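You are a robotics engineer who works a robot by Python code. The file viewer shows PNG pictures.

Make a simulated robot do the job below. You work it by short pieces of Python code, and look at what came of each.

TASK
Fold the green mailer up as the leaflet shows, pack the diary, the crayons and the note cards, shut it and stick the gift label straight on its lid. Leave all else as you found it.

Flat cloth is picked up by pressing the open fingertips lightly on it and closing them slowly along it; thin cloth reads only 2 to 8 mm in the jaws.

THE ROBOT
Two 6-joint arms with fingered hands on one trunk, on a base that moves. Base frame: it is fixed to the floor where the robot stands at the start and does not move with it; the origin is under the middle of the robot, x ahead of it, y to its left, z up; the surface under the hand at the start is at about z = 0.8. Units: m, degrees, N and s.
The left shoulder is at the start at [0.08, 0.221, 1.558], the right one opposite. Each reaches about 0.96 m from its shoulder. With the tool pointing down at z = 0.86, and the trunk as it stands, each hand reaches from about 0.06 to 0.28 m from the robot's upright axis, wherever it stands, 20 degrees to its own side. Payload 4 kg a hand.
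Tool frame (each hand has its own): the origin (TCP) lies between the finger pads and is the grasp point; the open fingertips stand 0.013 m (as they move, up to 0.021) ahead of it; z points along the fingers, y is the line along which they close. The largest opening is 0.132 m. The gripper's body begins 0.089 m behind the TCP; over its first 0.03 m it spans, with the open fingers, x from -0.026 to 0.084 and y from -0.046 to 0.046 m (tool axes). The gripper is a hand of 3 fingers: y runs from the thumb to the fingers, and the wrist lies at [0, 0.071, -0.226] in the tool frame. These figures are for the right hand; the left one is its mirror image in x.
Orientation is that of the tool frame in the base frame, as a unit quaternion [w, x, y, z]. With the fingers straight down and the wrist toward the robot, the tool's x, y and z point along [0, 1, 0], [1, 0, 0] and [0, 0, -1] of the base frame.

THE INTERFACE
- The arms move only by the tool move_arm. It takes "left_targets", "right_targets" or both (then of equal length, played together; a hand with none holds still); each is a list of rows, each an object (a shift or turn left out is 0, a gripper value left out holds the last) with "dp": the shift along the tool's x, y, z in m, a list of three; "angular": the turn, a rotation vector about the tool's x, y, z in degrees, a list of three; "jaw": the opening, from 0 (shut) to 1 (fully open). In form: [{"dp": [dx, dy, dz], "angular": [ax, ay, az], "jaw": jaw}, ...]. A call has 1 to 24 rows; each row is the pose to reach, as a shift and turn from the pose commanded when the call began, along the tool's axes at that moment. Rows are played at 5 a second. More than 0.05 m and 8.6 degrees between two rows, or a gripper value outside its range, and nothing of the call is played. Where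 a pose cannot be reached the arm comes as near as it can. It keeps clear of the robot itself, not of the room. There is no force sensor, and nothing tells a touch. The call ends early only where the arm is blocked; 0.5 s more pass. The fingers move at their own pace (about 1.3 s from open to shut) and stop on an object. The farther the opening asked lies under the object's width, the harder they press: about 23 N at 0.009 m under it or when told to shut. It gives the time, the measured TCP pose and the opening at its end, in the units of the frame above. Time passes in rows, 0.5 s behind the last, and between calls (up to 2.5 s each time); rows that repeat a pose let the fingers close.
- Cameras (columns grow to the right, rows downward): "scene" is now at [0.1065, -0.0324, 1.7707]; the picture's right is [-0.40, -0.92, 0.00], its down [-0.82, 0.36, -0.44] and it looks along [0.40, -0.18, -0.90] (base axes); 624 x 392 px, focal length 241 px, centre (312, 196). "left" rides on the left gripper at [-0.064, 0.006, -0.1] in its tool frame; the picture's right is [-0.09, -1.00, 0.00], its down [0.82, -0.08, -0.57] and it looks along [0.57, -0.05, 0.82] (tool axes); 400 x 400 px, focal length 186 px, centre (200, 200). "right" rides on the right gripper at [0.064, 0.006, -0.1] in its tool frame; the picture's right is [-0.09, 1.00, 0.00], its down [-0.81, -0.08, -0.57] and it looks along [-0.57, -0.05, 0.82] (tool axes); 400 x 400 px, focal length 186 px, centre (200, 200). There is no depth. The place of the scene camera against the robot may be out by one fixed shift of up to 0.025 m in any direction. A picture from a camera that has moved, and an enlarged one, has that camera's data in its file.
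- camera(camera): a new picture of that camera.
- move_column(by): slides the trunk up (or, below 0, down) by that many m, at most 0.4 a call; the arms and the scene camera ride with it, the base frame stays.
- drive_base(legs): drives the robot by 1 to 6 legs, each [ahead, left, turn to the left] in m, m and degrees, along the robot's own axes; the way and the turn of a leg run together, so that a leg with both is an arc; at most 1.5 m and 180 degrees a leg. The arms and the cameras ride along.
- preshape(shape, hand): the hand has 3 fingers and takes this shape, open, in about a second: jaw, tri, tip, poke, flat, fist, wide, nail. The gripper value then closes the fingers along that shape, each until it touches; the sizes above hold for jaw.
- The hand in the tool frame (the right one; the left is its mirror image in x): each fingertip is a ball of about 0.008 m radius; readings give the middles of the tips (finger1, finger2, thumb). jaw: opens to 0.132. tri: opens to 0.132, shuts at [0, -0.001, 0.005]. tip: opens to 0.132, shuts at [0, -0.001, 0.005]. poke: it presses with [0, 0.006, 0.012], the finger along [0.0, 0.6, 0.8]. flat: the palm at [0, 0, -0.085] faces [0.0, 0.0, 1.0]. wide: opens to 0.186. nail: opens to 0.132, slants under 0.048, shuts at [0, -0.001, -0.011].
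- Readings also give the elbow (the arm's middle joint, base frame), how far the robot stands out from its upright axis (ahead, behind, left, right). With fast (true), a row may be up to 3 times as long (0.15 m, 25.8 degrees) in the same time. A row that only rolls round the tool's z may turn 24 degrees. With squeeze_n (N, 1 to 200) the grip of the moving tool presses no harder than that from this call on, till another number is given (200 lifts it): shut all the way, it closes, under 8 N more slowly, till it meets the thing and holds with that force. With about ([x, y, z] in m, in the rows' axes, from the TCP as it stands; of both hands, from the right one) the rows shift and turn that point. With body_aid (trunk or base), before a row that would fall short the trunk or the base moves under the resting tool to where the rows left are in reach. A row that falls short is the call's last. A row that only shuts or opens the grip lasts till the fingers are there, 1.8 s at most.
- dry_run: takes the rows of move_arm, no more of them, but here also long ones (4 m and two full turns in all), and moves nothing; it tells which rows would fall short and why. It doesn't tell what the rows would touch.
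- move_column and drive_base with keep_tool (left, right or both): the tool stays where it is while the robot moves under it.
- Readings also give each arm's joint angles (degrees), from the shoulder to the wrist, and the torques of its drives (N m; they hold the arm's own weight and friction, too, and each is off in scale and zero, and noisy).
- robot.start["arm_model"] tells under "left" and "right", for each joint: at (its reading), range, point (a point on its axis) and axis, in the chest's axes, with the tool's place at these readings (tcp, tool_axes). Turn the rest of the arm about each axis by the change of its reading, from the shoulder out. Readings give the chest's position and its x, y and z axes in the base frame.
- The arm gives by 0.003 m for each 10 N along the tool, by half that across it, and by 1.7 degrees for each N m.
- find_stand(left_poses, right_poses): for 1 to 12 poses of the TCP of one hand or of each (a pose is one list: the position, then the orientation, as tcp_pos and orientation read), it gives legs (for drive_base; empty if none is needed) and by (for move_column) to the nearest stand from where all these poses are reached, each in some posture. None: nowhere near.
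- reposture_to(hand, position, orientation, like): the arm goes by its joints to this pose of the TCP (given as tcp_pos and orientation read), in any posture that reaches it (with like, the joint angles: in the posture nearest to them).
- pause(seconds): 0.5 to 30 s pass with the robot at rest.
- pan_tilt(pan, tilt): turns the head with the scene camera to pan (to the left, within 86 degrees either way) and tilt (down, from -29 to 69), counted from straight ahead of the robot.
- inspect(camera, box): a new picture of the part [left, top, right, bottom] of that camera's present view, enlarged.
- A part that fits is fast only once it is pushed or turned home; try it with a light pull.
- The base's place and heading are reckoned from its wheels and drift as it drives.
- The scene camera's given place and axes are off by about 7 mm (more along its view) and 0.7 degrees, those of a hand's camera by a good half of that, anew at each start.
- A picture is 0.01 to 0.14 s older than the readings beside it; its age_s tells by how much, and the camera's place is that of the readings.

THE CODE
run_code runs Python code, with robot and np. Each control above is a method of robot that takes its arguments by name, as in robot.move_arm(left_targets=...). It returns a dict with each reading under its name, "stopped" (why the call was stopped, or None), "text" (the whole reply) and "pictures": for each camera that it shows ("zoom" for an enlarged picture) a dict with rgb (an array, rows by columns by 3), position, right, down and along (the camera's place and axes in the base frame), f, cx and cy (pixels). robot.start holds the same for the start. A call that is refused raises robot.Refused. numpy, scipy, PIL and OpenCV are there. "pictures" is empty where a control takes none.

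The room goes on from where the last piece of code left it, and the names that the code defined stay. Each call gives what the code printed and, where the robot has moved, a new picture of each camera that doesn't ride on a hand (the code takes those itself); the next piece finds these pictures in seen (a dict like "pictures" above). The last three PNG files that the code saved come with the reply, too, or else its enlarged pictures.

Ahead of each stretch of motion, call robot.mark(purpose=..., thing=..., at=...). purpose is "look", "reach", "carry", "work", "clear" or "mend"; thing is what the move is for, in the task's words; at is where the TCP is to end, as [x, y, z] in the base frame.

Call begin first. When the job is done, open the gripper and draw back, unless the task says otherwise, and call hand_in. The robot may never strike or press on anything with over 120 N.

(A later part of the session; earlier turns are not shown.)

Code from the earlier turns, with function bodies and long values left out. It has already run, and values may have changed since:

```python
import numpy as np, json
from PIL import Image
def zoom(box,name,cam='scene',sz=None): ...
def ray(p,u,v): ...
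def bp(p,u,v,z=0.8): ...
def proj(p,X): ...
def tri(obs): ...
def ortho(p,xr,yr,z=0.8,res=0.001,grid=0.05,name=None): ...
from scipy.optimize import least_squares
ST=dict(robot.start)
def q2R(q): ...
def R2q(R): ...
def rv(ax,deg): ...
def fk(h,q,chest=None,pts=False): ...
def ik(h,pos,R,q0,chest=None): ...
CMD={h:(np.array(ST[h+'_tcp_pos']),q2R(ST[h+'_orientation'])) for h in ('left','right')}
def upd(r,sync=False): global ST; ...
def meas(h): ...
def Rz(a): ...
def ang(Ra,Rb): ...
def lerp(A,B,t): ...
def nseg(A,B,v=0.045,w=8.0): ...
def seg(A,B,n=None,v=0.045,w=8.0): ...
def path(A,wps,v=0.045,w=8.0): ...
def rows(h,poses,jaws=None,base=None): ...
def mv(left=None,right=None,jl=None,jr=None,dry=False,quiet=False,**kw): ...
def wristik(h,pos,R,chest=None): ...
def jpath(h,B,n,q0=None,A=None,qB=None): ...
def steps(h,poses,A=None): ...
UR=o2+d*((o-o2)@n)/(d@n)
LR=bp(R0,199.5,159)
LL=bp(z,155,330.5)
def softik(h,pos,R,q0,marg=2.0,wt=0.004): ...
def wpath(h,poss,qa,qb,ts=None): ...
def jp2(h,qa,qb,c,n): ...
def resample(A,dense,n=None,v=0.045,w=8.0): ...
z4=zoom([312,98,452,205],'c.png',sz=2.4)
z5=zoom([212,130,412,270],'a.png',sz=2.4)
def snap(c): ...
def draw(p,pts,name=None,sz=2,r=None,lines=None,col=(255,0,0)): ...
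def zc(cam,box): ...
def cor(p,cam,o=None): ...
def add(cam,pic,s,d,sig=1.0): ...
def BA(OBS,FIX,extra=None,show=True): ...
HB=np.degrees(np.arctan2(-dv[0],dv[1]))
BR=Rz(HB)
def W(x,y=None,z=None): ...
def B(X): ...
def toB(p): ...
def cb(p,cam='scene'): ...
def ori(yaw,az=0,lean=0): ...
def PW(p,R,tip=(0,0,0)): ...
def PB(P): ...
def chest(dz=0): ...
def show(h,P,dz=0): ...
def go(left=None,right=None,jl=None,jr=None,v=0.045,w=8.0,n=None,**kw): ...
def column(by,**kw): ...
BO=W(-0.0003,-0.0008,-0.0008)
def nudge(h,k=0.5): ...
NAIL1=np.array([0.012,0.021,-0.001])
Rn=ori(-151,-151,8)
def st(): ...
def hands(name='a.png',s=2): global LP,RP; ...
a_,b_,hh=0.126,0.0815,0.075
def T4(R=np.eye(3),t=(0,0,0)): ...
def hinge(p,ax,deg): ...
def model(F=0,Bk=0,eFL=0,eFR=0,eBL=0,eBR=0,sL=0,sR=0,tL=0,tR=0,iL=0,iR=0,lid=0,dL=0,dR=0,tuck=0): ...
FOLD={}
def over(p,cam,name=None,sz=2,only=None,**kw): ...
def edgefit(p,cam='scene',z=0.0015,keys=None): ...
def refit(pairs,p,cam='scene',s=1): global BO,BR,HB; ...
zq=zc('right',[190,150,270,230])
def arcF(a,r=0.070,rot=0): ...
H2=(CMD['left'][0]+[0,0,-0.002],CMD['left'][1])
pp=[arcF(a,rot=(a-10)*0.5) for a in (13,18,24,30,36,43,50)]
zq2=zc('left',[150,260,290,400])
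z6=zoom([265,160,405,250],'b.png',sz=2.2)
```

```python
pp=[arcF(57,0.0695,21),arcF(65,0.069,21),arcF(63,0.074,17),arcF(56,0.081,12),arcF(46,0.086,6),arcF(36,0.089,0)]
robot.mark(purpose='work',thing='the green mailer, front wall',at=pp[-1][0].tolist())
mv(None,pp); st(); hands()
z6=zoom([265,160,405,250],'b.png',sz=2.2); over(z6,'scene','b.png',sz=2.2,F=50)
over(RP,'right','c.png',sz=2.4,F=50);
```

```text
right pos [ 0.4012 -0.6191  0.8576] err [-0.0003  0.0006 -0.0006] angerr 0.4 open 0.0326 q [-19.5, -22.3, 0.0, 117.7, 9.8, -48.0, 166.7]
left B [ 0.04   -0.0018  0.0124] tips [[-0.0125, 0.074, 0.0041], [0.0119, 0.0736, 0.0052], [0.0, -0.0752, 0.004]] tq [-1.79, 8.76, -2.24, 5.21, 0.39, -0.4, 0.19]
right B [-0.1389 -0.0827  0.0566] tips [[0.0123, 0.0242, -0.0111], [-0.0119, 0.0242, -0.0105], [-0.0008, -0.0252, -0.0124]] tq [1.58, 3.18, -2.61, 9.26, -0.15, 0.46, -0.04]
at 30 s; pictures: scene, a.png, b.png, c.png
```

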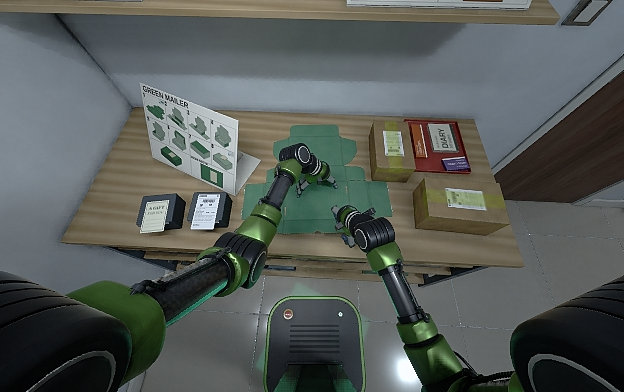

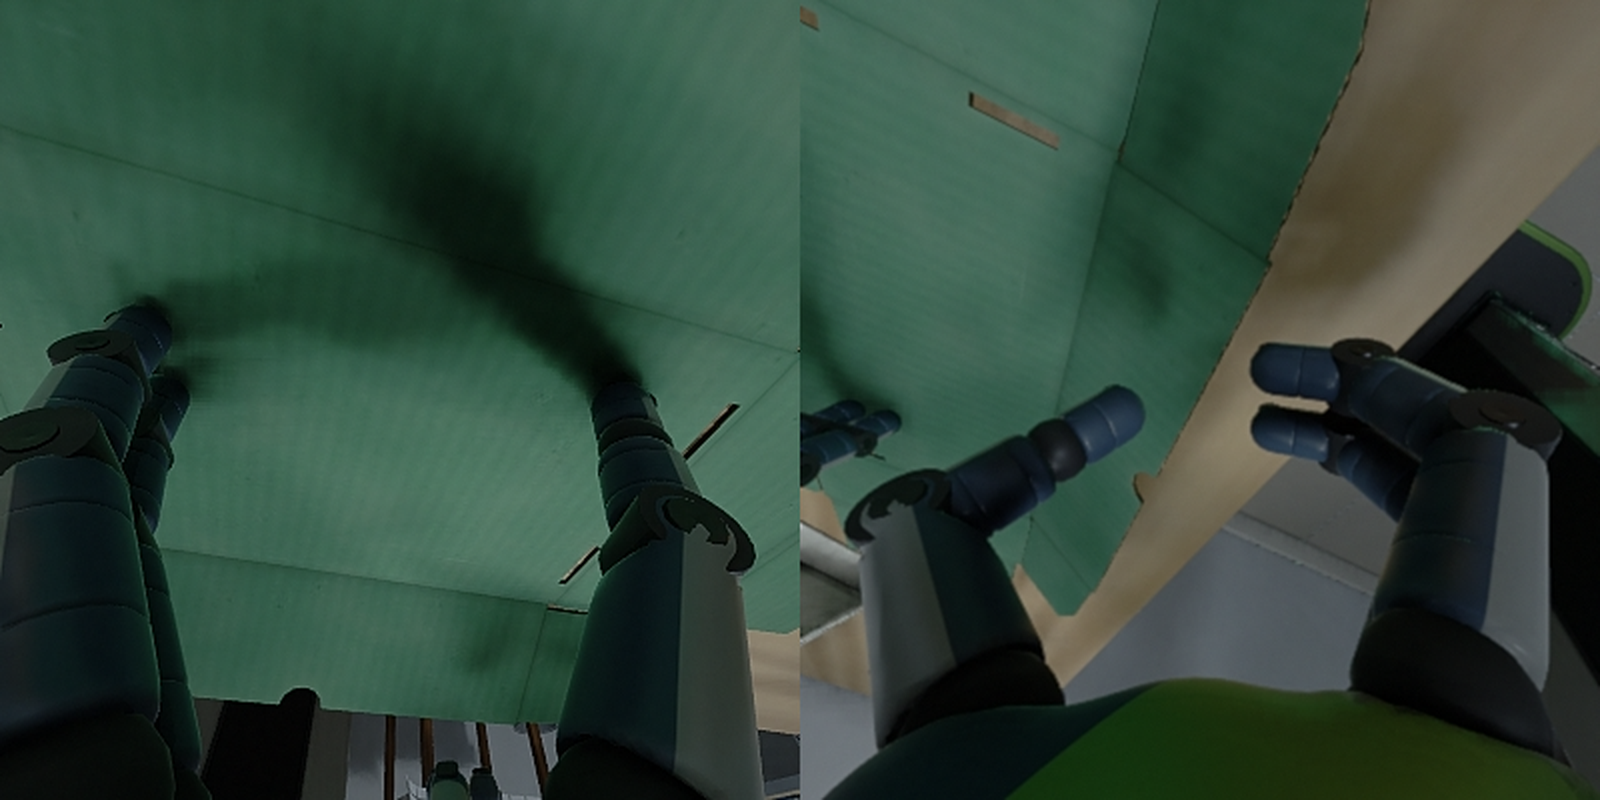

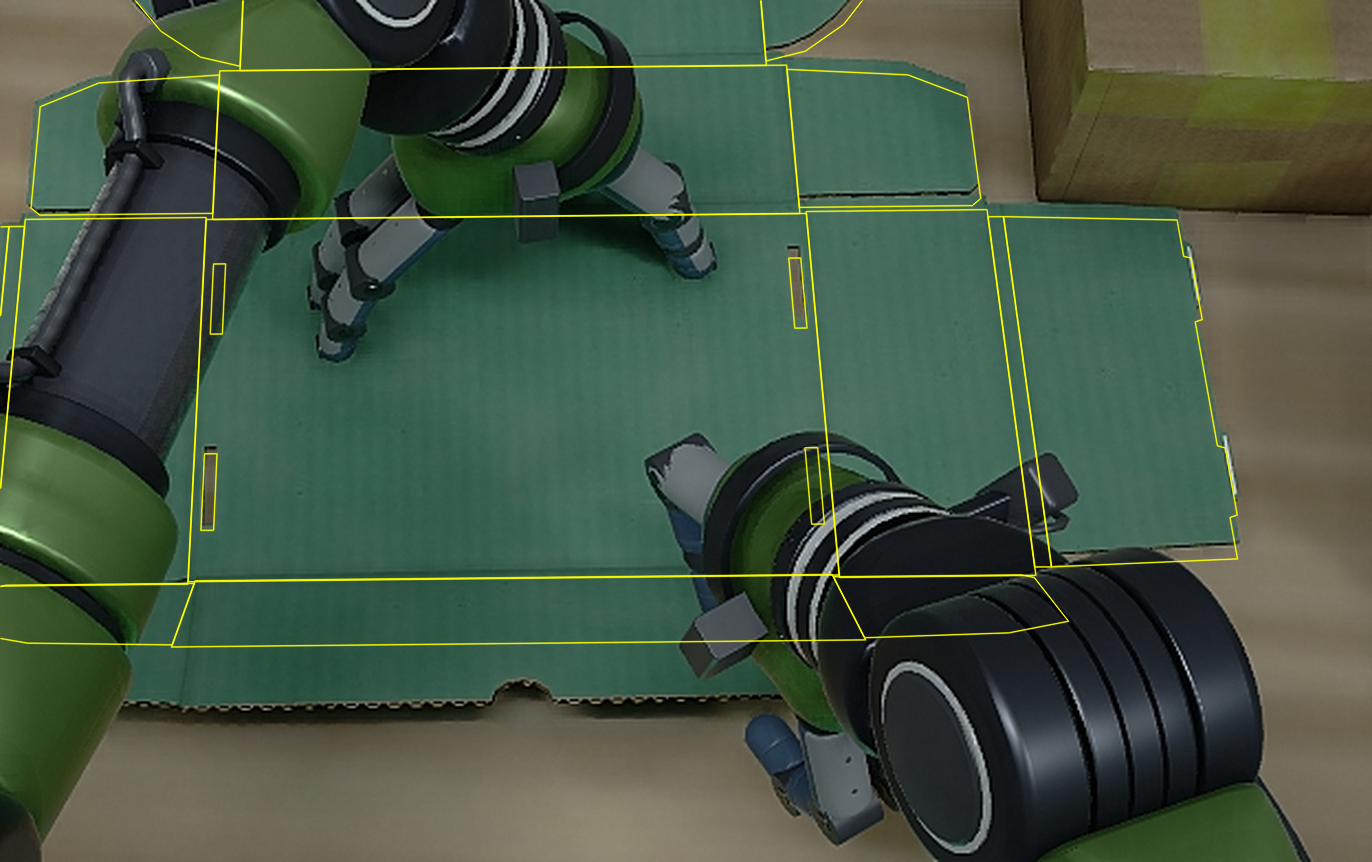

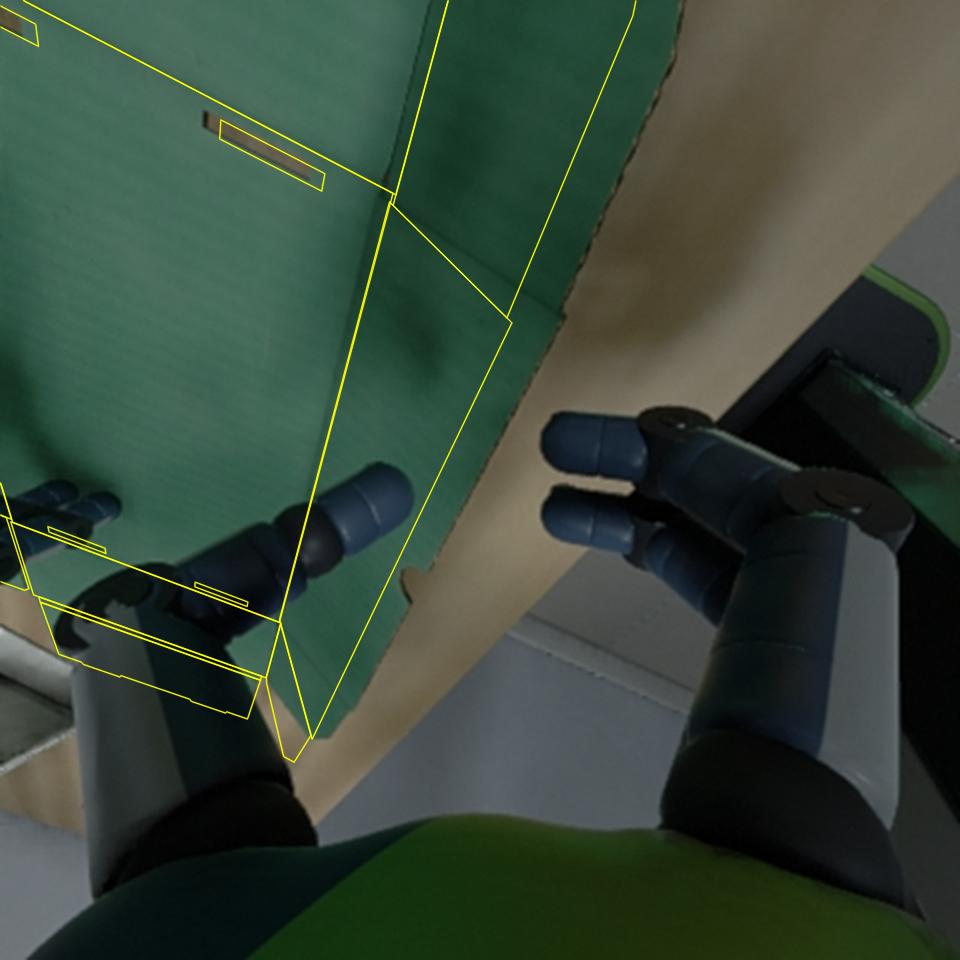

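```python
def frames(F=0,Bk=0,eFL=0,eFR=0,eBL=0,eBR=0,sL=0,sR=0,tL=0,tR=0,iL=0,iR=0,lid=0,dL=0,dR=0,tuck=0):
    M={'base':np.eye(4)}
    M['front']=hinge((-b_,0),(0,1),F); M['back']=hinge((b_,0),(0,-1),Bk); M['lid']=M['back']@hinge((.1567,0),(0,-1),lid); M['tuck']=M['lid']@hinge((.3167,0),(0,-1),tuck)
    for s,n,eF,eB,so,t,i,d in ((1,'L',eFL,eBL,sL,tL,iL,dL),(-1,'R',eFR,eBR,sR,tR,iR,dR)):
        M['eF'+n]=M['front']@hinge((0,s*.1233),(s,0),eF); M['eB'+n]=M['back']@hinge((0,s*.1233),(s,0),eB)
        M['s'+n]=hinge((0,s*a_),(s,0),so); M['t'+n]=M['s'+n]@hinge((0,s*.202),(s,0),t); M['i'+n]=M['t'+n]@hinge((0,s*.2085),(s,0),i)
        M['d'+n]=M['lid']@hinge((0,s*.1145),(s,0),d)
    return M
def mp(panel,x,y,z=0.0015,**kw): return (frames(**{**FOLD,**kw})[panel]@np.array([x,y,z,1]))[:3]
def fit(obs,free=(),pose=True,apply=True):
    """obs: list of (pic,cam,scale,[(panel,x,y,u,v),...])"""
    global BO,BR,HB
    C=[(cb(p,cam),s,pts,cam) for p,cam,s,pts in obs]
    def f(x):
        M=frames(**{**FOLD,**dict(zip(free,x[3:]))}); r=[]
        for c,s,pts,cam in C:
            for pn,px,py,u,v in pts:
                X=(M[pn]@np.array([px,py,0.001,1]))[:3]@Rz(x[2]).T+[x[0],x[1],0]
                d=(X-c['position'])@c['along']
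                r.append((proj(c,X)[0]-np.array([u,v])/s)*d/c['f']*1000)
        r.append(x[:3]*([20,20,0.05] if pose else [1e5,1e5,1e3]))
        return np.concatenate(r)
    r=least_squares(f,np.r_[0,0,0,[FOLD.get(k,0) for k in free]],x_scale=np.r_[.001,.001,.3,[1]*len(free)]); x=r.x
    print('shift',x[:3],dict(zip(free,x[3:].round(1))),'res mm',r.fun[:-3].round(1))
    if apply:
        BO=W(x[0],x[1],0); HB+=x[2]; BR=Rz(HB); FOLD.update(dict(zip(free,x[3:]))); print('BO',BO,HB)
FOLD['F']=30
fit([(z6,'scene',2.2,[('base',-.027,.1195,210,447),('base',.06,-.1195,793,247),('iR',-.0765,-.281,1239,543),('iR',.0765,-.281,1177,209),('front',-.1567,.1233,180,707)]),
     (RP,'right',2.4,[('base',-.027,-.1195,205,119),('front',-.1567,-.1233,566,317)]),
     (LP,'left',2,[('front',-.1567,-.1233,520,724),('base',.06,-.1195,736,406),('base',-.06,-.1195,563,583)])],['F'])
```

```text
shift [ 0.0027 -0.0005  0.4636] {'F': np.float64(30.4)} res mm [ 0.9  1.2  0.2  1.5 -0.7  1.6 -1.2  0.4  0.  -0.4  1.3  0.5 -0.2  0.1  0.2 -0.5  0.9 -2.5  1.6 -2.1]
BO [ 0.55   -0.5508  0.801 ] -5.056393930823922
at 30 s; pictures: none, as the robot has not moved
```

```python
def toolray(pic,cam,u,v,xpl):
    c=cor(pic,cam); p,R=pic['_pose']; o,d=ray(c,u,v); o=R.T@(o-p); d=R.T@d; return o+d*(xpl-o[0])/d[0]
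RP['_pose']=meas('right'); LP['_pose']=meas('left')
print('open', [toolray(RP,'right',*a) for a in ((350,210,.023),(334,171.5,.022),(67,243,.012))])
print('nail', [toolray(RP,'right',*a) for a in ((355,206,.023),(285,175.5,.022),(50,250,.012),(127,223,0))])
print('jaw.35', [toolray(LP,'left',*a) for a in ((44,213,-.023),(107,173,-.022),(335,252,-.012),(268,220,0))])
print('base', [toolray(RP,'right',*a) for a in ((325,330,.012),(85,350,0))])
```

```text
open [array([ 0.023 ,  0.0565, -0.0539]), array([ 0.022 ,  0.0692, -0.0228]), array([ 0.012 , -0.0576, -0.0503])]
nail [array([ 0.023 ,  0.0596, -0.0518]), array([ 0.022 ,  0.0451, -0.023 ]), array([ 0.012 , -0.063 , -0.0537]), array([ 0.    , -0.0425, -0.0254])]
jaw.35 [array([-0.023 ,  0.0523, -0.0494]), array([-0.022 ,  0.0454, -0.0175]), array([-0.012 , -0.0532, -0.0475]), array([ 0.    , -0.0394, -0.0161])]
base [array([ 0.012 ,  0.0329, -0.0869]), array([ 0.    , -0.0365, -0.0855])]
at 30 s; pictures: none, as the robot has not moved
```

```python
def fjoints(shape,op):
    if shape=='nail' and op<0.05:
        tab={0:[(0.049,-0.047),(0.029,-0.021),(0.008,-0.011)],0.033:[(0.060,-0.052),(0.045,-0.023),(0.0245,-0.011)],0.05:[(0.064,-0.055),(0.053,-0.024),(0.033,-0.010)]}
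    else:
        tab={0:[(0.040,-0.044),(0.025,-0.015),(0.008,0.005)],0.046:[(0.0525,-0.049),(0.044,-0.017),(0.031,0.005)],0.132:[(0.058,-0.053),(0.069,-0.023),(0.074,0.005)]}
    ks=sorted(tab); A=np.array([tab[k] for k in ks]).reshape(len(ks),-1)
    return np.array([np.interp(op,ks,A[:,i]) for i in range(6)]).reshape(3,2)
def spheres(h,shape,op):
    J=fjoints(shape,op); S=[];N=[]
    def cap(a,b,r0,r1,n,name):
        for t in np.linspace(0,1,n): S.append(list(np.array(a)+(np.array(b)-np.array(a))*t)+[r0+(r1-r0)*t]); N.append(name)
    for nm,x,s in (('f1',0.012,1),('f2',-0.012,1),('th',0,-1)):
        P_=[(x,s*0.03,-0.09)]+[(x,s*j[0],j[1]) for j in J]
        cap(P_[0],P_[1],0.013,0.015,5,nm+'prox'); cap(P_[1],P_[2],0.012,0.011,4,nm+'mid'); 
        cap(P_[2],np.array(P_[2])*0.33+np.array(P_[3])*0.67,0.010,0.0085,3,nm+'dist'); cap(P_[3],P_[3],0.0085,0.0085,1,nm+'tip')
    cap((0,-0.018,-0.113),(0,0.018,-0.113),0.031,0.031,3,'palm'); cap((0,0.0,-0.135),(0,0.05,-0.2),0.038,0.042,4,'neck'); cap((0,0.071,-0.226),(0,0.071,-0.226),0.062,0.062,1,'wrist')
    cap((0.04,0.006,-0.13),(0.074,0.006,-0.112),0.012,0.018,3,'cam'); cap((-0.036,-0.018,-0.12),(-0.036,-0.018,-0.105),0.014,0.014,2,'block')
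    S=np.array(S)
    if h=='left': S[:,0]*=-1
    return S,N
def hs(h,P,shape,op):
    S,N=spheres(h,shape,op); p,R=PB(P); return p+S[:,:3]@R.T,S[:,3],N
def polyd(X,poly):
    V=poly[:-1]; n=np.cross(V[1]-V[0],V[2]-V[1]); 
    n=np.sum([np.cross(V[i]-V[0],V[i+1]-V[0]) for i in range(1,len(V)-1)],0); n/=np.linalg.norm(n)
    d=(X-V[0])@n; Y=X-np.outer(d,n); ins=np.ones(len(X),bool); de=np.full(len(X),9.)
    for a,b in zip(poly[:-1],poly[1:]):
        e=b-a; t=np.clip((X-a)@e/(e@e),0,1); de=np.minimum(de,np.linalg.norm(X-a-np.outer(t,e),axis=1))
        ins&=(np.cross(e,Y-a)@n>=-2e-4)
    return np.where(ins,np.abs(d),de)
OBST={}
def boxpolys(c,z0,z1):
    c=np.array(c); lo=np.c_[c,np.full(len(c),z0)]; hi=np.c_[c,np.full(len(c),z1)]
    return [np.vstack([hi,hi[:1]])]+[np.array([lo[i],lo[(i+1)%len(c)],hi[(i+1)%len(c)],hi[i],lo[i]]) for i in range(len(c))]
def clear(h,P,shape,op,other=None,th=0.006,skip=(),**kw):
    X,r,N=hs(h,P,shape,op); out=[]
    for k,poly in model(**{**FOLD,**kw}).items():
        if k.startswith('slot') or k in skip: continue
        d=polyd(X,poly)-r
        seen_=set()
        for i in np.argsort(d):
            if d[i]<th and N[i] not in seen_ and len(seen_)<3: seen_.add(N[i]); out.append('%s-%s %.0f'%(k,N[i],d[i]*1000))
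    for k,pl in OBST.items():
        d=np.min([polyd(X,B(p)) for p in pl],0)-r; i=d.argmin()
        if d[i]<0.02: out.append('!%s-%s %.0f'%(k,N[i],d[i]*1000))
    i=(X[:,2]-r).argmin()
    if X[i,2]-r[i]<th: out.append('table-%s %.0f'%(N[i],(X[i,2]-r[i])*1000))
    if other:
        X2,r2,N2=hs(*other); D=np.linalg.norm(X[:,None]-X2[None],axis=2)-r[:,None]-r2[None]; i,j=np.unravel_index(D.argmin(),D.shape)
        if D[i,j]<0.04: out.append('HAND %s-%s %.0f'%(N[i],N2[j],D[i,j]*1000))
    return out
# obstacles
c5=cor(z5,'scene'); c6=cor(z4,'scene')
print('carton1 top',tri([(c5,1137/2.4,360/2.4),(c6,1120/2.4,258/2.4)]),tri([(c5,1367/2.4,372/2.4),(c6,1366/2.4,208/2.4)]),'foot',bp(c5,1110/2.4,435/2.4,.801),bp(c6,1052/2.4,377/2.4,.801))
print('carton2 top',tri([(c5,1420/2.4,427/2.4),(c6,1462/2.4,245/2.4)]),bp(c5,1357/2.4,512/2.4,.801),bp(c5,1366/2.4,730/2.4,.801))
print('leaflet UR',tri([(c5,317/2.4,102/2.4),(c6,226/2.4,125/2.4)]),bp(c5,287/2.4,528/2.4,.801),bp(c5,438/2.4,305/2.4,.801))
print('disp',tri([(c5,238/2.4,513/2.4),(c6,165/2.4,692/2.4)]),bp(c5,271/2.4,560/2.4,.801))
```

```text
carton1 top (array([ 0.5878, -0.7657,  0.9368]), [np.float64(0.003935960242313824), np.float64(0.003935960242313728)]) (array([ 0.5641, -0.8959,  0.939 ]), [np.float64(0.003973904570719289), np.float64(0.003973904570719341)]) foot [ 0.6133 -0.7813  0.801 ] [ 0.6058 -0.8016  0.801 ]
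carton2 top (array([ 0.518 , -0.908 ,  0.9538]), [np.float64(0.00423028152628195), np.float64(0.004230281526282068)]) [ 0.5402 -0.929   0.801 ] [ 0.3967 -0.8935  0.801 ]
leaflet UR (array([ 0.703 , -0.3239,  1.0925]), [np.float64(0.0009463295367649881), np.float64(0.0009463295367651415)]) [ 0.6036 -0.2367  0.801 ] [ 0.7649 -0.3371  0.801 ]
disp (array([ 0.5636, -0.2361,  0.9046]), [np.float64(0.0014888178070129655), np.float64(0.0014888178070128555)]) [ 0.5819 -0.2271  0.801 ]
at 30 s; pictures: none, as the robot has not moved
```

```python
def vheight(c,u,v,foot):
    o,d=ray(c,u,v); t=((np.array(foot)-o)[:2]@d[:2])/(d[:2]@d[:2]); X=o+t*d; return X,np.linalg.norm(X[:2]-np.array(foot)[:2])
f1=bp(c5,1110/2.4,435/2.4,.801); t1=vheight(c5,1137/2.4,360/2.4,f1); print(f1,t1)
h1=t1[0][2]; C1=[bp(c5,u/2.4,v/2.4,h1)[:2] for u,v in ((1137,360),(1367,372),(1330,77),(1121,68))]
f2=bp(c5,1357/2.4,512/2.4,.801); t2=vheight(c5,1420/2.4,427/2.4,f2); print(f2,t2); h2=t2[0][2]
f2b=bp(c5,1366/2.4,730/2.4,.801); e=(f2-f2b)[:2]; e/=np.linalg.norm(e); e2=np.array([e[1],-e[0]])
C2=[f2b[:2],f2b[:2]+e2*0.25,f2[:2]+e2*0.25,f2[:2]]
f3=bp(c5,271/2.4,560/2.4,.801); t3=vheight(c5,238/2.4,513/2.4,f3); print(f3,t3); h3=t3[0][2]
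C3=[f3[:2],f3[:2]-e2*0.125,f3[:2]-e2*0.125-e*0.15,f3[:2]-e*0.15]
OBST['carton1']=boxpolys(C1,.801,h1); OBST['carton2']=boxpolys(C2,.801,h2); OBST['disp']=boxpolys(C3,.801,h3)
zl_=zoom([130,75,270,205],'a.png',sz=2); c7=cor(zl_,'scene')
print([B(np.r_[c,h1]) for c in C1],[B(np.r_[c,h2]) for c in C2],[B(np.r_[c,h3]) for c in C3])
lr=bp(c5,287/2.4,528/2.4,.801); d_=lr-LR; print(d_)
ur=tri([(c5,317/2.4,102/2.4),(c6,226/2.4,125/2.4)])[0]; ur2=UR+d_; print(ur,ur2)
ur=(ur+ur2)/2; ll=LL+d_
OBST['leaflet']=[np.array([lr,ur,ur+ll-lr,ll,lr])]
print(B(OBST['leaflet'][0]))
```

```text
[ 0.6133 -0.7813  0.801 ] (array([ 0.6144, -0.7795,  0.8973]), np.float64(0.002181357469751788))
[ 0.5402 -0.929   0.801 ] (array([ 0.541 , -0.9283,  0.9162]), np.float64(0.0010162579984746188))
[ 0.5819 -0.2271  0.801 ] (array([ 0.5814, -0.2262,  0.8728]), np.float64(0.0009836052433127697))
[array([ 0.0843, -0.2221,  0.0963]), array([ 0.073 , -0.3616,  0.0963]), array([ 0.3042, -0.3817,  0.0963]), array([ 0.315 , -0.2411,  0.0963])] [array([-0.1226, -0.3549,  0.1152]), array([-0.161 , -0.6019,  0.1152]), array([-0.0149, -0.6246,  0.1152]), array([ 0.0236, -0.3776,  0.1152])] [array([0.0032, 0.3253, 0.0718]), array([0.0224, 0.4488, 0.0718]), array([-0.1258,  0.4719,  0.0718]), array([-0.145 ,  0.3483,  0.0718])]
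[0.0078 0.0201 0.001 ]
[ 0.703  -0.3239  1.0925] [ 0.7416 -0.332   1.0742]
[[0.0257 0.3176 0.    ]
 [0.152  0.2372 0.2823]
 [0.3664 0.6072 0.2823]
 [0.2401 0.6875 0.    ]
 [0.0257 0.3176 0.    ]]
at 30 s; pictures: a.png
```

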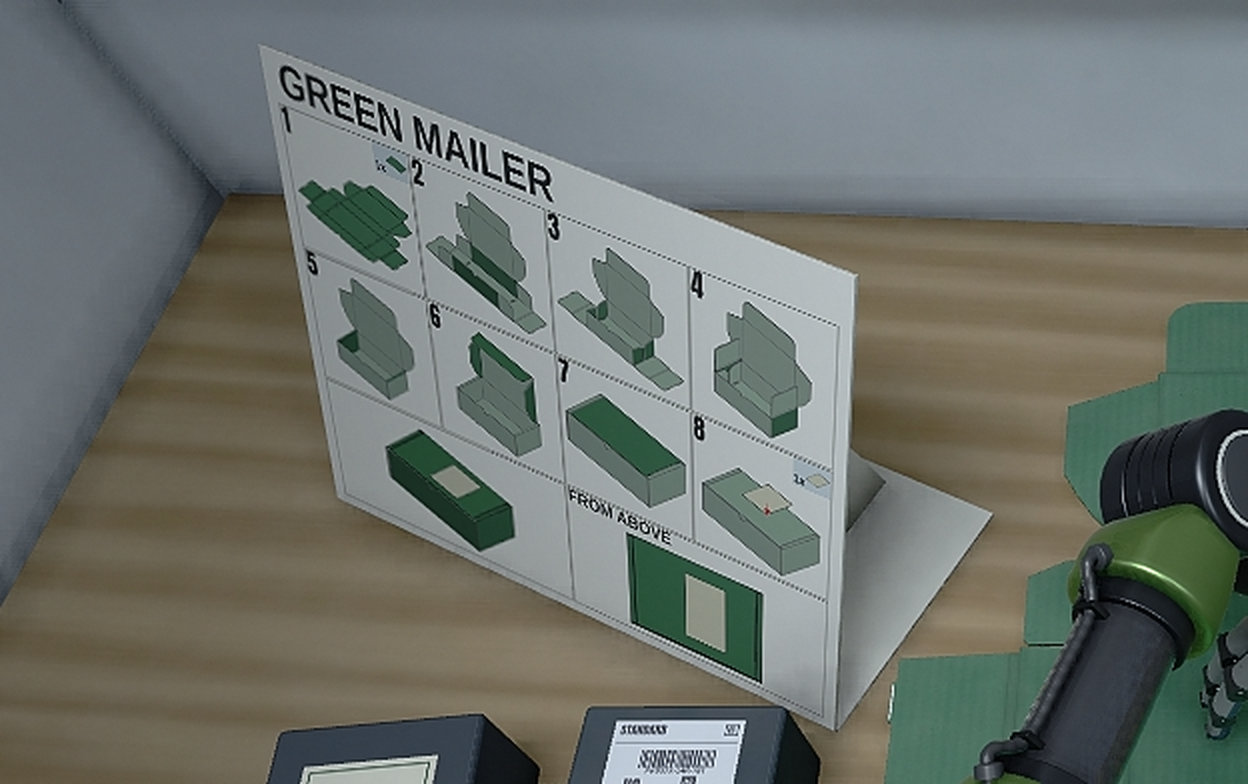

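```python
F1n=np.array([0.012,0.0245,-0.011])
def pushF(th,r,lean,y=-0.112,off=0.009,yaw=-149):
    t=np.radians(th); p=np.array([-b_-r*np.cos(t)-off*np.sin(t),y,0.001+r*np.sin(t)-off*np.cos(t)])
    return PW(p,ori(yaw,-165,lean),F1n)
oth=('left',meas('left'),'jaw',0.132)
seq=[(30,0.090,14,0.0),(30,0.086,18,0.011),(30,0.074,18,0.012),(32,0.064,18,0.009),(45,0.062,18,.009),(60,0.062,18,.009),(75,0.062,18,.009),(90,0.062,19,.009),(105,0.062,20,.009),(118,0.062,22,.009),(130,0.062,24,.010)]
pp=[]
for th,r,l,o in seq:
    P_=pushF(th,r,l,off=o); pp.append(P_); print(th,B(P_[0]),clear('right',P_,'nail',0.033,oth,F=th,th=0.003))
print(steps('right',pp)); mv(None,pp,dry=True);
```

```text
30 [-0.1426 -0.0886  0.0402] []
30 [-0.1443 -0.0885  0.0303] []
30 [-0.1344 -0.0885  0.0234] []
32 [-0.1234 -0.0885  0.0231] ['front-f1tip 1']
45 [-0.1146 -0.0885  0.0343] ['front-f1tip 1']
60 [-0.1031 -0.0885  0.046 ] ['front-f1tip 1']
75 [-0.0891 -0.0885  0.0544] ['front-f1tip 1']
90 [-0.0733 -0.0885  0.0592] ['front-f1tip 1', 'HAND thprox-block 30']
105 [-0.0569 -0.0884  0.0598] ['front-f1tip 1', 'HAND thprox-block 20']
118 [-0.043  -0.0884  0.0574] ['front-f1tip 1', 'HAND thprox-block 14']
130 [-0.0319 -0.0884  0.0531] ['front-f1tip 2', 'HAND thprox-block 12']
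(np.float64(0.018350351125217414), np.float64(7.027924866127363))
every row is in reach
right fingertips at the last pose, as now bent (base frame): [[0.491, -0.658, 0.856], [0.481, -0.636, 0.853], [0.525, -0.626, 0.875]]
at 30 s; pictures: scene
```

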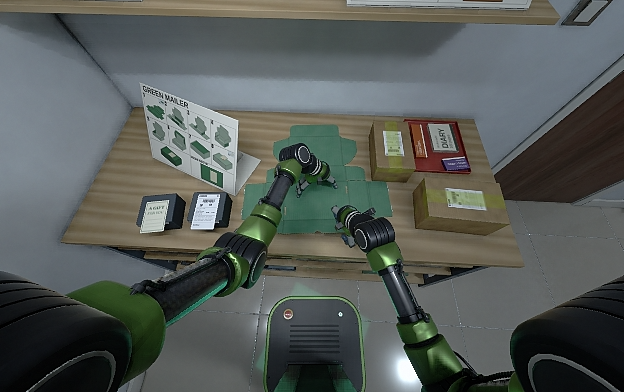

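```python
pp=pp[:-1]+[pushF(125,0.062,23,off=0.010)]
robot.mark(purpose='work',thing='the green mailer, front wall',at=pp[-1][0].tolist())
mv(None,pp); st()
za=zoom([265,160,405,250],'b.png',sz=2.2); over(za,'scene','b.png',sz=2.2,F=125)
Ra=snap('right')
mv(None,[pushF(110,0.063,21),pushF(95,0.064,19),pushF(82,0.066,19)]); st()
z6=zoom([265,160,405,250],'c.png',sz=2.2); over(z6,'scene','c.png',sz=2.2,F=90)
hands(); Image.fromarray(np.hstack([over(Ra,'right',sz=2,F=125),over(RP,'right',sz=2,F=90)])).save('a.png')
```

```text
right pos [ 0.504  -0.6357  0.8551] err [-0.0017 -0.0001 -0.0012] angerr 0.4 open 0.0318 q [-13.0, -14.7, 0.0, 106.2, 24.3, -32.2, 145.4]
left B [ 0.037  -0.0014  0.0124] tips [[-0.0125, 0.074, 0.0041], [0.0119, 0.0736, 0.0052], [0.0, -0.0752, 0.004]] tq [-1.45, 8.38, -1.31, 4.66, 0.5, -0.35, 0.14]
right B [-0.0384 -0.0886  0.0541] tips [[0.0119, 0.0221, -0.0118], [-0.0119, 0.0242, -0.0105], [-0.0008, -0.0252, -0.0124]] tq [1.47, 8.54, -2.96, 10.18, -0.15, 1.5, -0.27]
right pos [ 0.4603 -0.6324  0.8648] err [ 0.0001 -0.0007  0.0025] angerr 0.4 open 0.0323 q [-15.3, -19.6, 0.0, 113.0, 17.7, -36.8, 153.0]
left B [ 0.037  -0.0016  0.0124] tips [[-0.0125, 0.074, 0.0041], [0.0119, 0.0736, 0.0052], [0.0, -0.0752, 0.004]] tq [-1.24, 8.83, -1.66, 3.99, 0.28, -0.46, 0.29]
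right B [-0.0822 -0.0892  0.0638] tips [[0.0123, 0.0235, -0.0107], [-0.0119, 0.0242, -0.0105], [-0.0008, -0.0252, -0.0124]] tq [1.61, 4.29, -2.68, 10.23, -0.12, 0.76, -0.12]
at 34 s; pictures: scene, b.png, c.png, a.png
```

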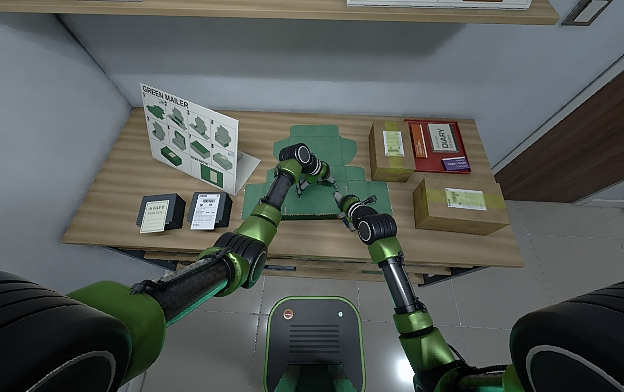

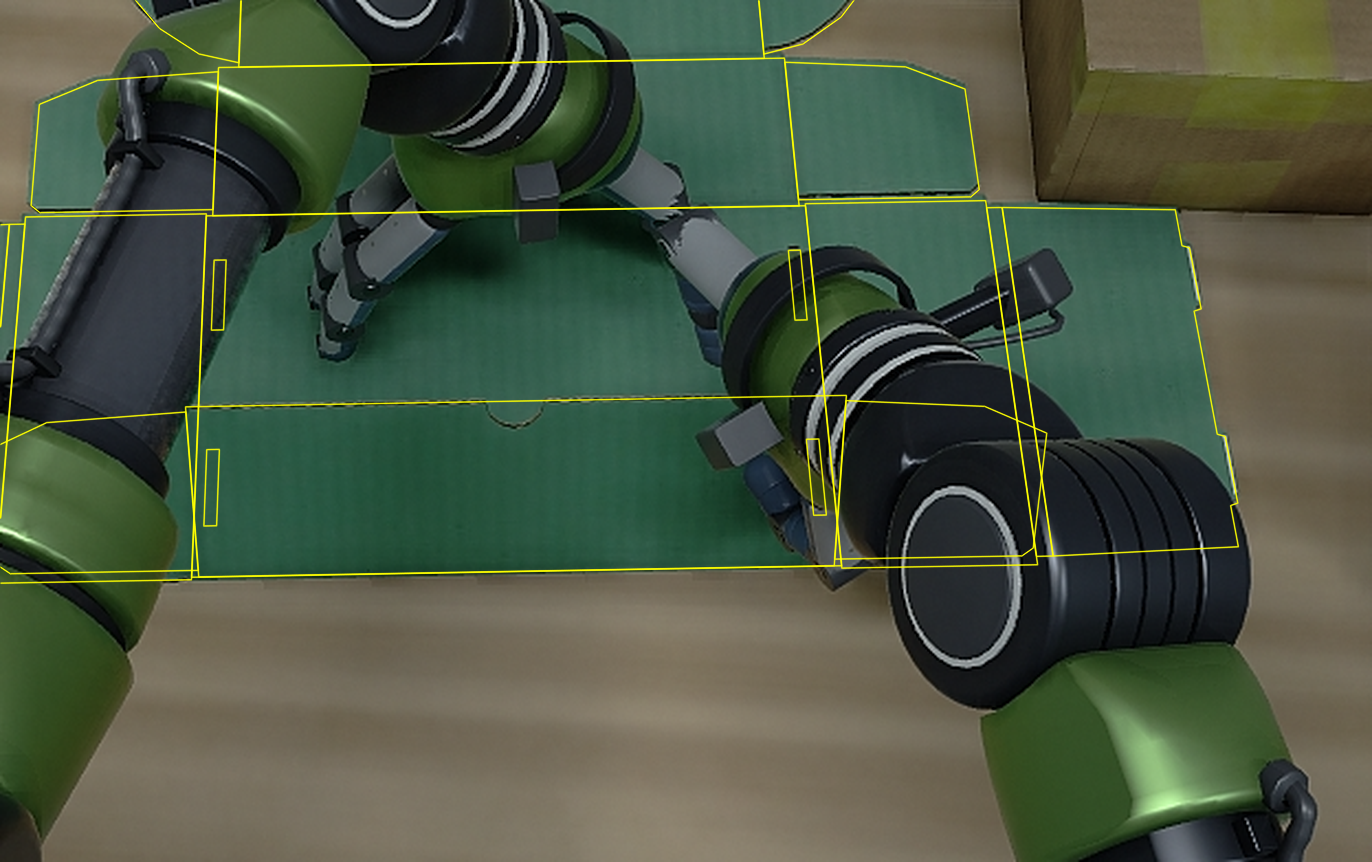

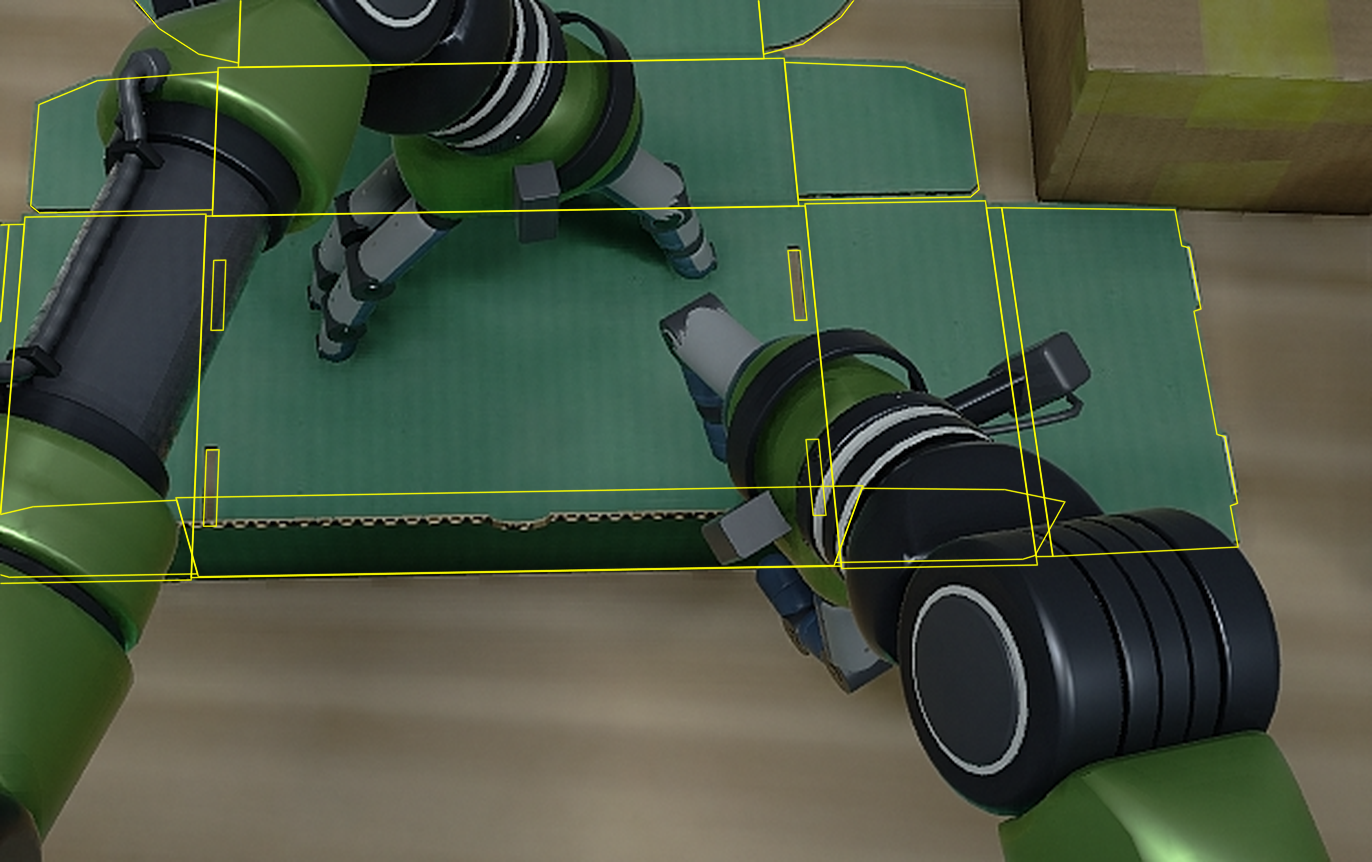

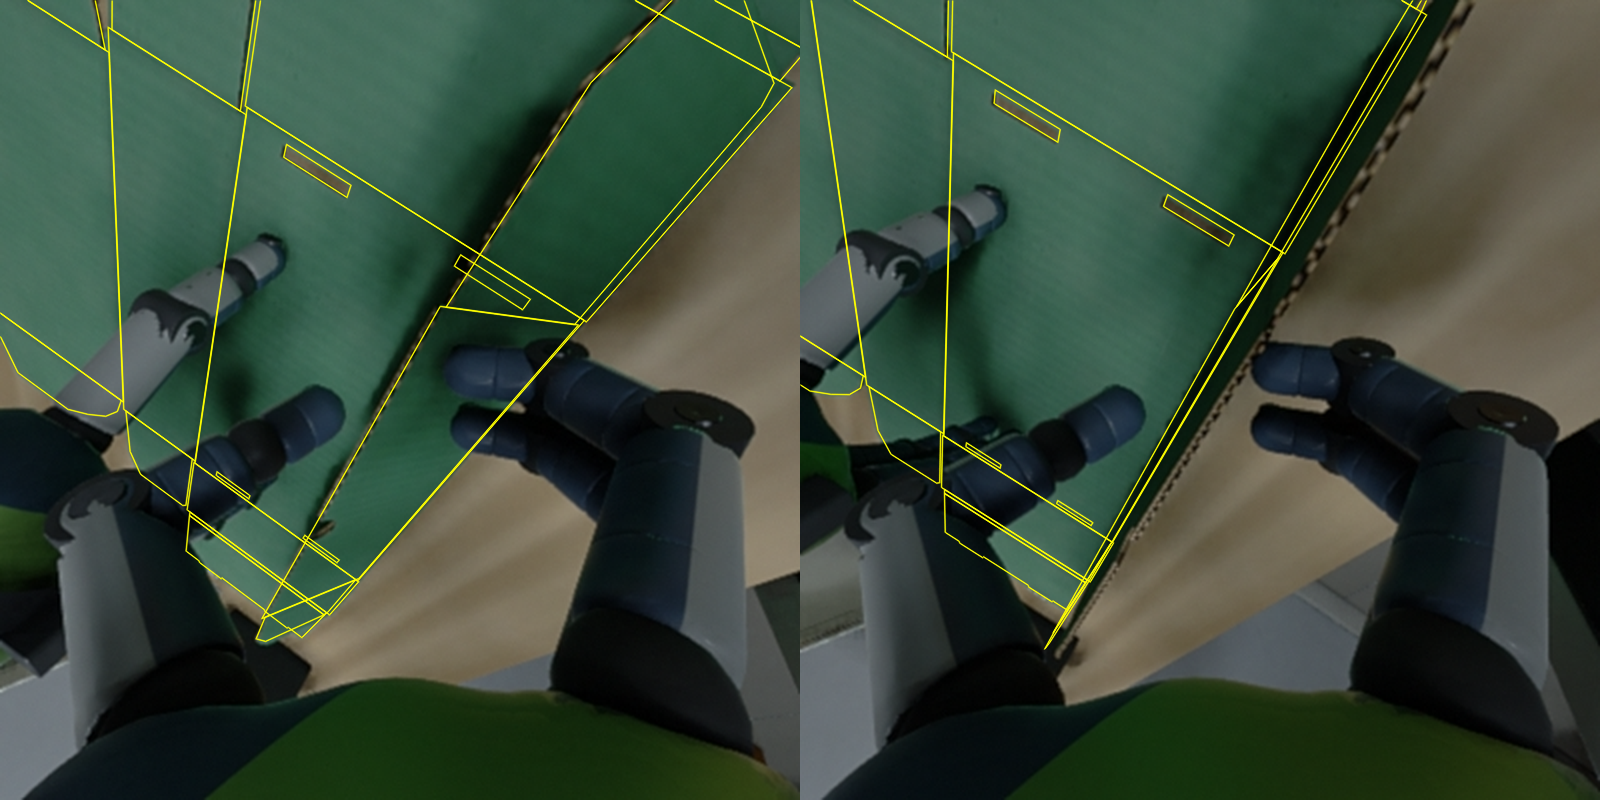

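```python
seq=[(100,0.062,22),(118,0.061,27),(134,0.060,32),(146,0.060,36),(155,0.060,39)]
pp=[]
for th,r,l in seq:
    P_=pushF(th,r,l,off=0.0095,y=-0.114); pp.append(P_); print(th,B(P_[0]),clear('right',P_,'nail',0.033,oth,F=th,th=0.004))
print(steps('right',pp)); mv(None,pp,dry=True)
q=ST['right_joint angles']
for P_ in pp: q,e=ik('right',*P_,q); print(q.round(0),e)
```

```text
100 [-0.0627 -0.0904  0.0611] ['front-f1tip 2', 'HAND thprox-block 27']
118 [-0.0437 -0.0904  0.0587] ['front-f1tip 2', 'HAND thprox-block 20']
134 [-0.0292 -0.0904  0.0522] ['front-f1tip 2', 'HAND thprox-block 18']
146 [-0.0197 -0.0904  0.0454] ['front-f1tip 2', 'HAND thprox-block 18']
155 [-0.014  -0.0905  0.0392] ['front-f1tip 2', 'front-f2tip 2', 'front-f1dist 3', 'HAND thprox-block 18']
(np.float64(0.01976898166658916), np.float64(4.999999999999999))
every row is in reach
right fingertips at the last pose, as now bent (base frame): [[0.508, -0.662, 0.835], [0.5, -0.639, 0.831], [0.537, -0.631, 0.865]]
[-13. -17.   0. 110.  24. -34. 146.] 2.7735203271767075e-12
[-12. -17.   0. 106.  31. -28. 138.] 9.311273844303785e-11
[-11. -16.   0. 102.  44. -22. 124.] 4.422305919491361e-15
[-11. -16.   0.  99.  62. -18. 106.] 4.87325480304483e-15
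[-10. -15.   0.  96.  80. -16.  87.] 1.2870549866280939e-09
at 34 s; pictures: scene
```

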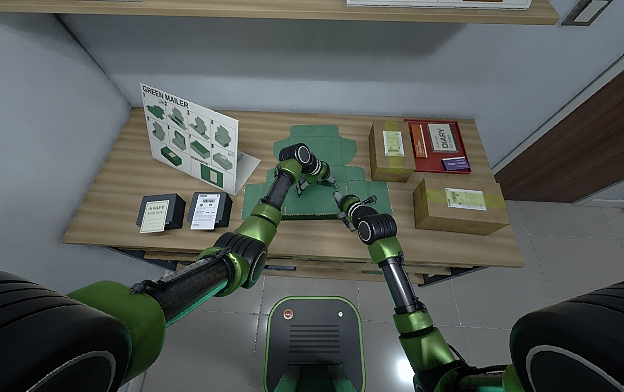

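```python
pp=[pushF(100,0.062,21,off=0.0095,y=-0.114),pushF(116,0.061,25,off=0.0095,y=-0.114),pushF(130,0.060,28,off=0.0095,y=-0.114),pushF(140,0.060,31,off=0.0095,y=-0.114)]
robot.mark(purpose='work',thing='the green mailer, front wall',at=pp[-1][0].tolist())
mv(None,pp); st()
za=zoom([265,160,405,250],'b.png',sz=2.2); over(za,'scene','b.png',sz=2.2,F=140);
```

```text
right pos [ 0.515  -0.64    0.8514] err [-0.003  -0.0013  0.0026] angerr 0.6 open 0.033 q [-11.9, -16.2, 0.0, 102.9, 39.4, -21.9, 128.7]
left B [ 0.037  -0.0016  0.0125] tips [[-0.0125, 0.074, 0.0041], [0.0119, 0.0736, 0.0052], [0.0, -0.0752, 0.004]] tq [-2.11, 9.05, -0.34, 3.87, 0.19, -0.61, 0.46]
right B [-0.027  -0.0919  0.0504] tips [[0.0121, 0.0237, -0.0125], [-0.0119, 0.0242, -0.0105], [-0.0008, -0.0252, -0.0124]] tq [1.37, 7.38, -3.03, 9.45, -0.17, 1.15, -0.21]
at 35 s; pictures: scene, b.png
```

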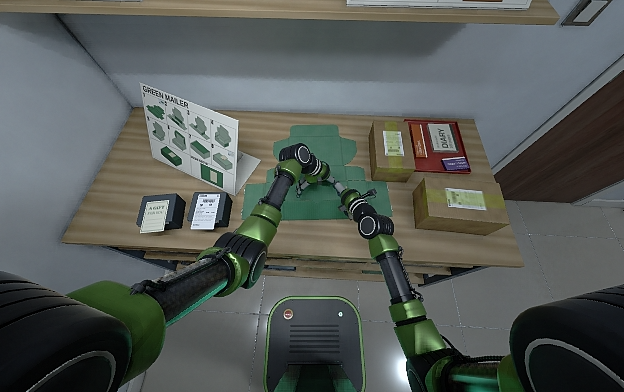

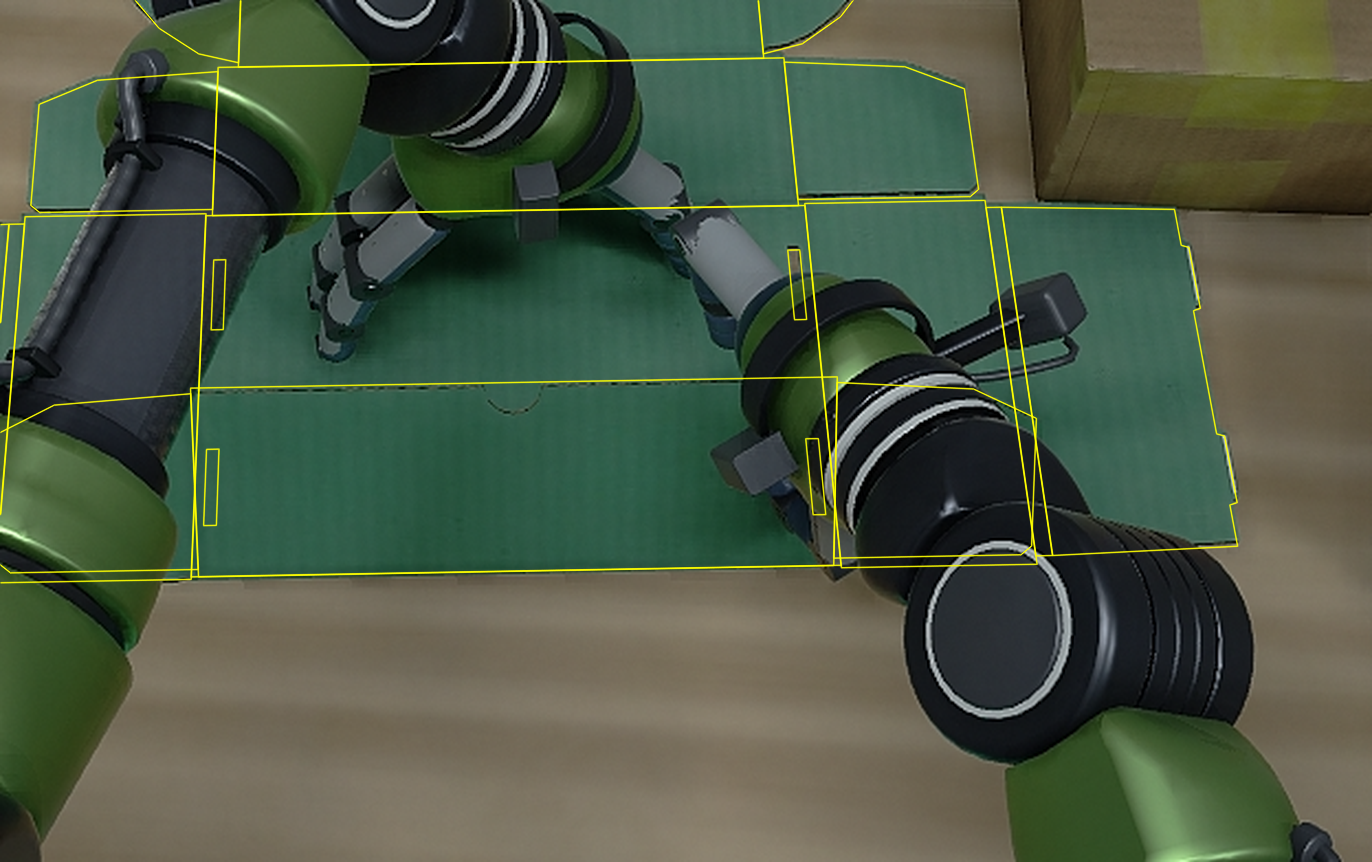

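```python
pp=[pushF(150,0.060,33,off=0.0095,y=-0.114),pushF(158,0.060,34,off=0.0095,y=-0.114),pushF(158,0.060,34,off=0.0095,y=-0.114)]
mv(None,pp); st(); Ra=snap('right')
pp=[pushF(140,0.061,29,y=-0.114),pushF(120,0.063,24,y=-0.114),pushF(100,0.066,19,y=-0.114),pushF(84,0.072,14,y=-0.114),pushF(78,0.098,9,y=-0.114)]
robot.mark(purpose='clear',thing='the green mailer, front wall',at=pp[-1][0].tolist())
mv(None,pp); st()
z6=zoom([265,160,405,250],'c.png',sz=2.2); over(z6,'scene','c.png',sz=2.2,F=90)
hands(); Image.fromarray(np.hstack([over(Ra,'right',sz=2,F=157),over(RP,'right',sz=2,F=90)])).save('a.png')
```

```text
right pos [ 0.5236 -0.6412  0.8403] err [-0.0065 -0.0014  0.0048] angerr 0.9 open 0.0321 q [-11.4, -15.4, 0.0, 98.7, 52.5, -17.5, 114.8]
left B [ 0.0381 -0.0009  0.0136] tips [[-0.0121, 0.0733, 0.0051], [0.0128, 0.0731, 0.0054], [0.0, -0.0752, 0.004]] tq [-1.64, 9.2, -1.58, 4.53, 0.47, -0.71, 0.49]
right B [-0.0184 -0.0924  0.0393] tips [[0.0121, 0.0202, -0.0135], [-0.012, 0.0225, -0.0121], [-0.0008, -0.0252, -0.0124]] tq [2.79, 6.67, -2.82, 4.17, -0.89, 0.8, -0.34]
right pos [ 0.4462 -0.632   0.887 ] err [-0.0018  0.0009 -0.0013] angerr 0.2 open 0.0329 q [-15.6, -16.0, 0.0, 117.6, 12.9, -54.3, 159.6]
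left B [ 0.0384 -0.0021  0.0127] tips [[-0.0123, 0.0747, 0.0046], [0.0119, 0.0742, 0.0056], [0.0, -0.0752, 0.004]] tq [-0.75, 9.7, -0.78, 4.73, 0.15, 0.09, 0.09]
right B [-0.0963 -0.09    0.086 ] tips [[0.0118, 0.0246, -0.0111], [-0.012, 0.0251, -0.0108], [-0.0008, -0.0252, -0.0124]] tq [1.45, 5.84, -2.69, 9.16, -0.04, 0.47, 0.02]
at 38 s; pictures: scene, c.png, a.png
```

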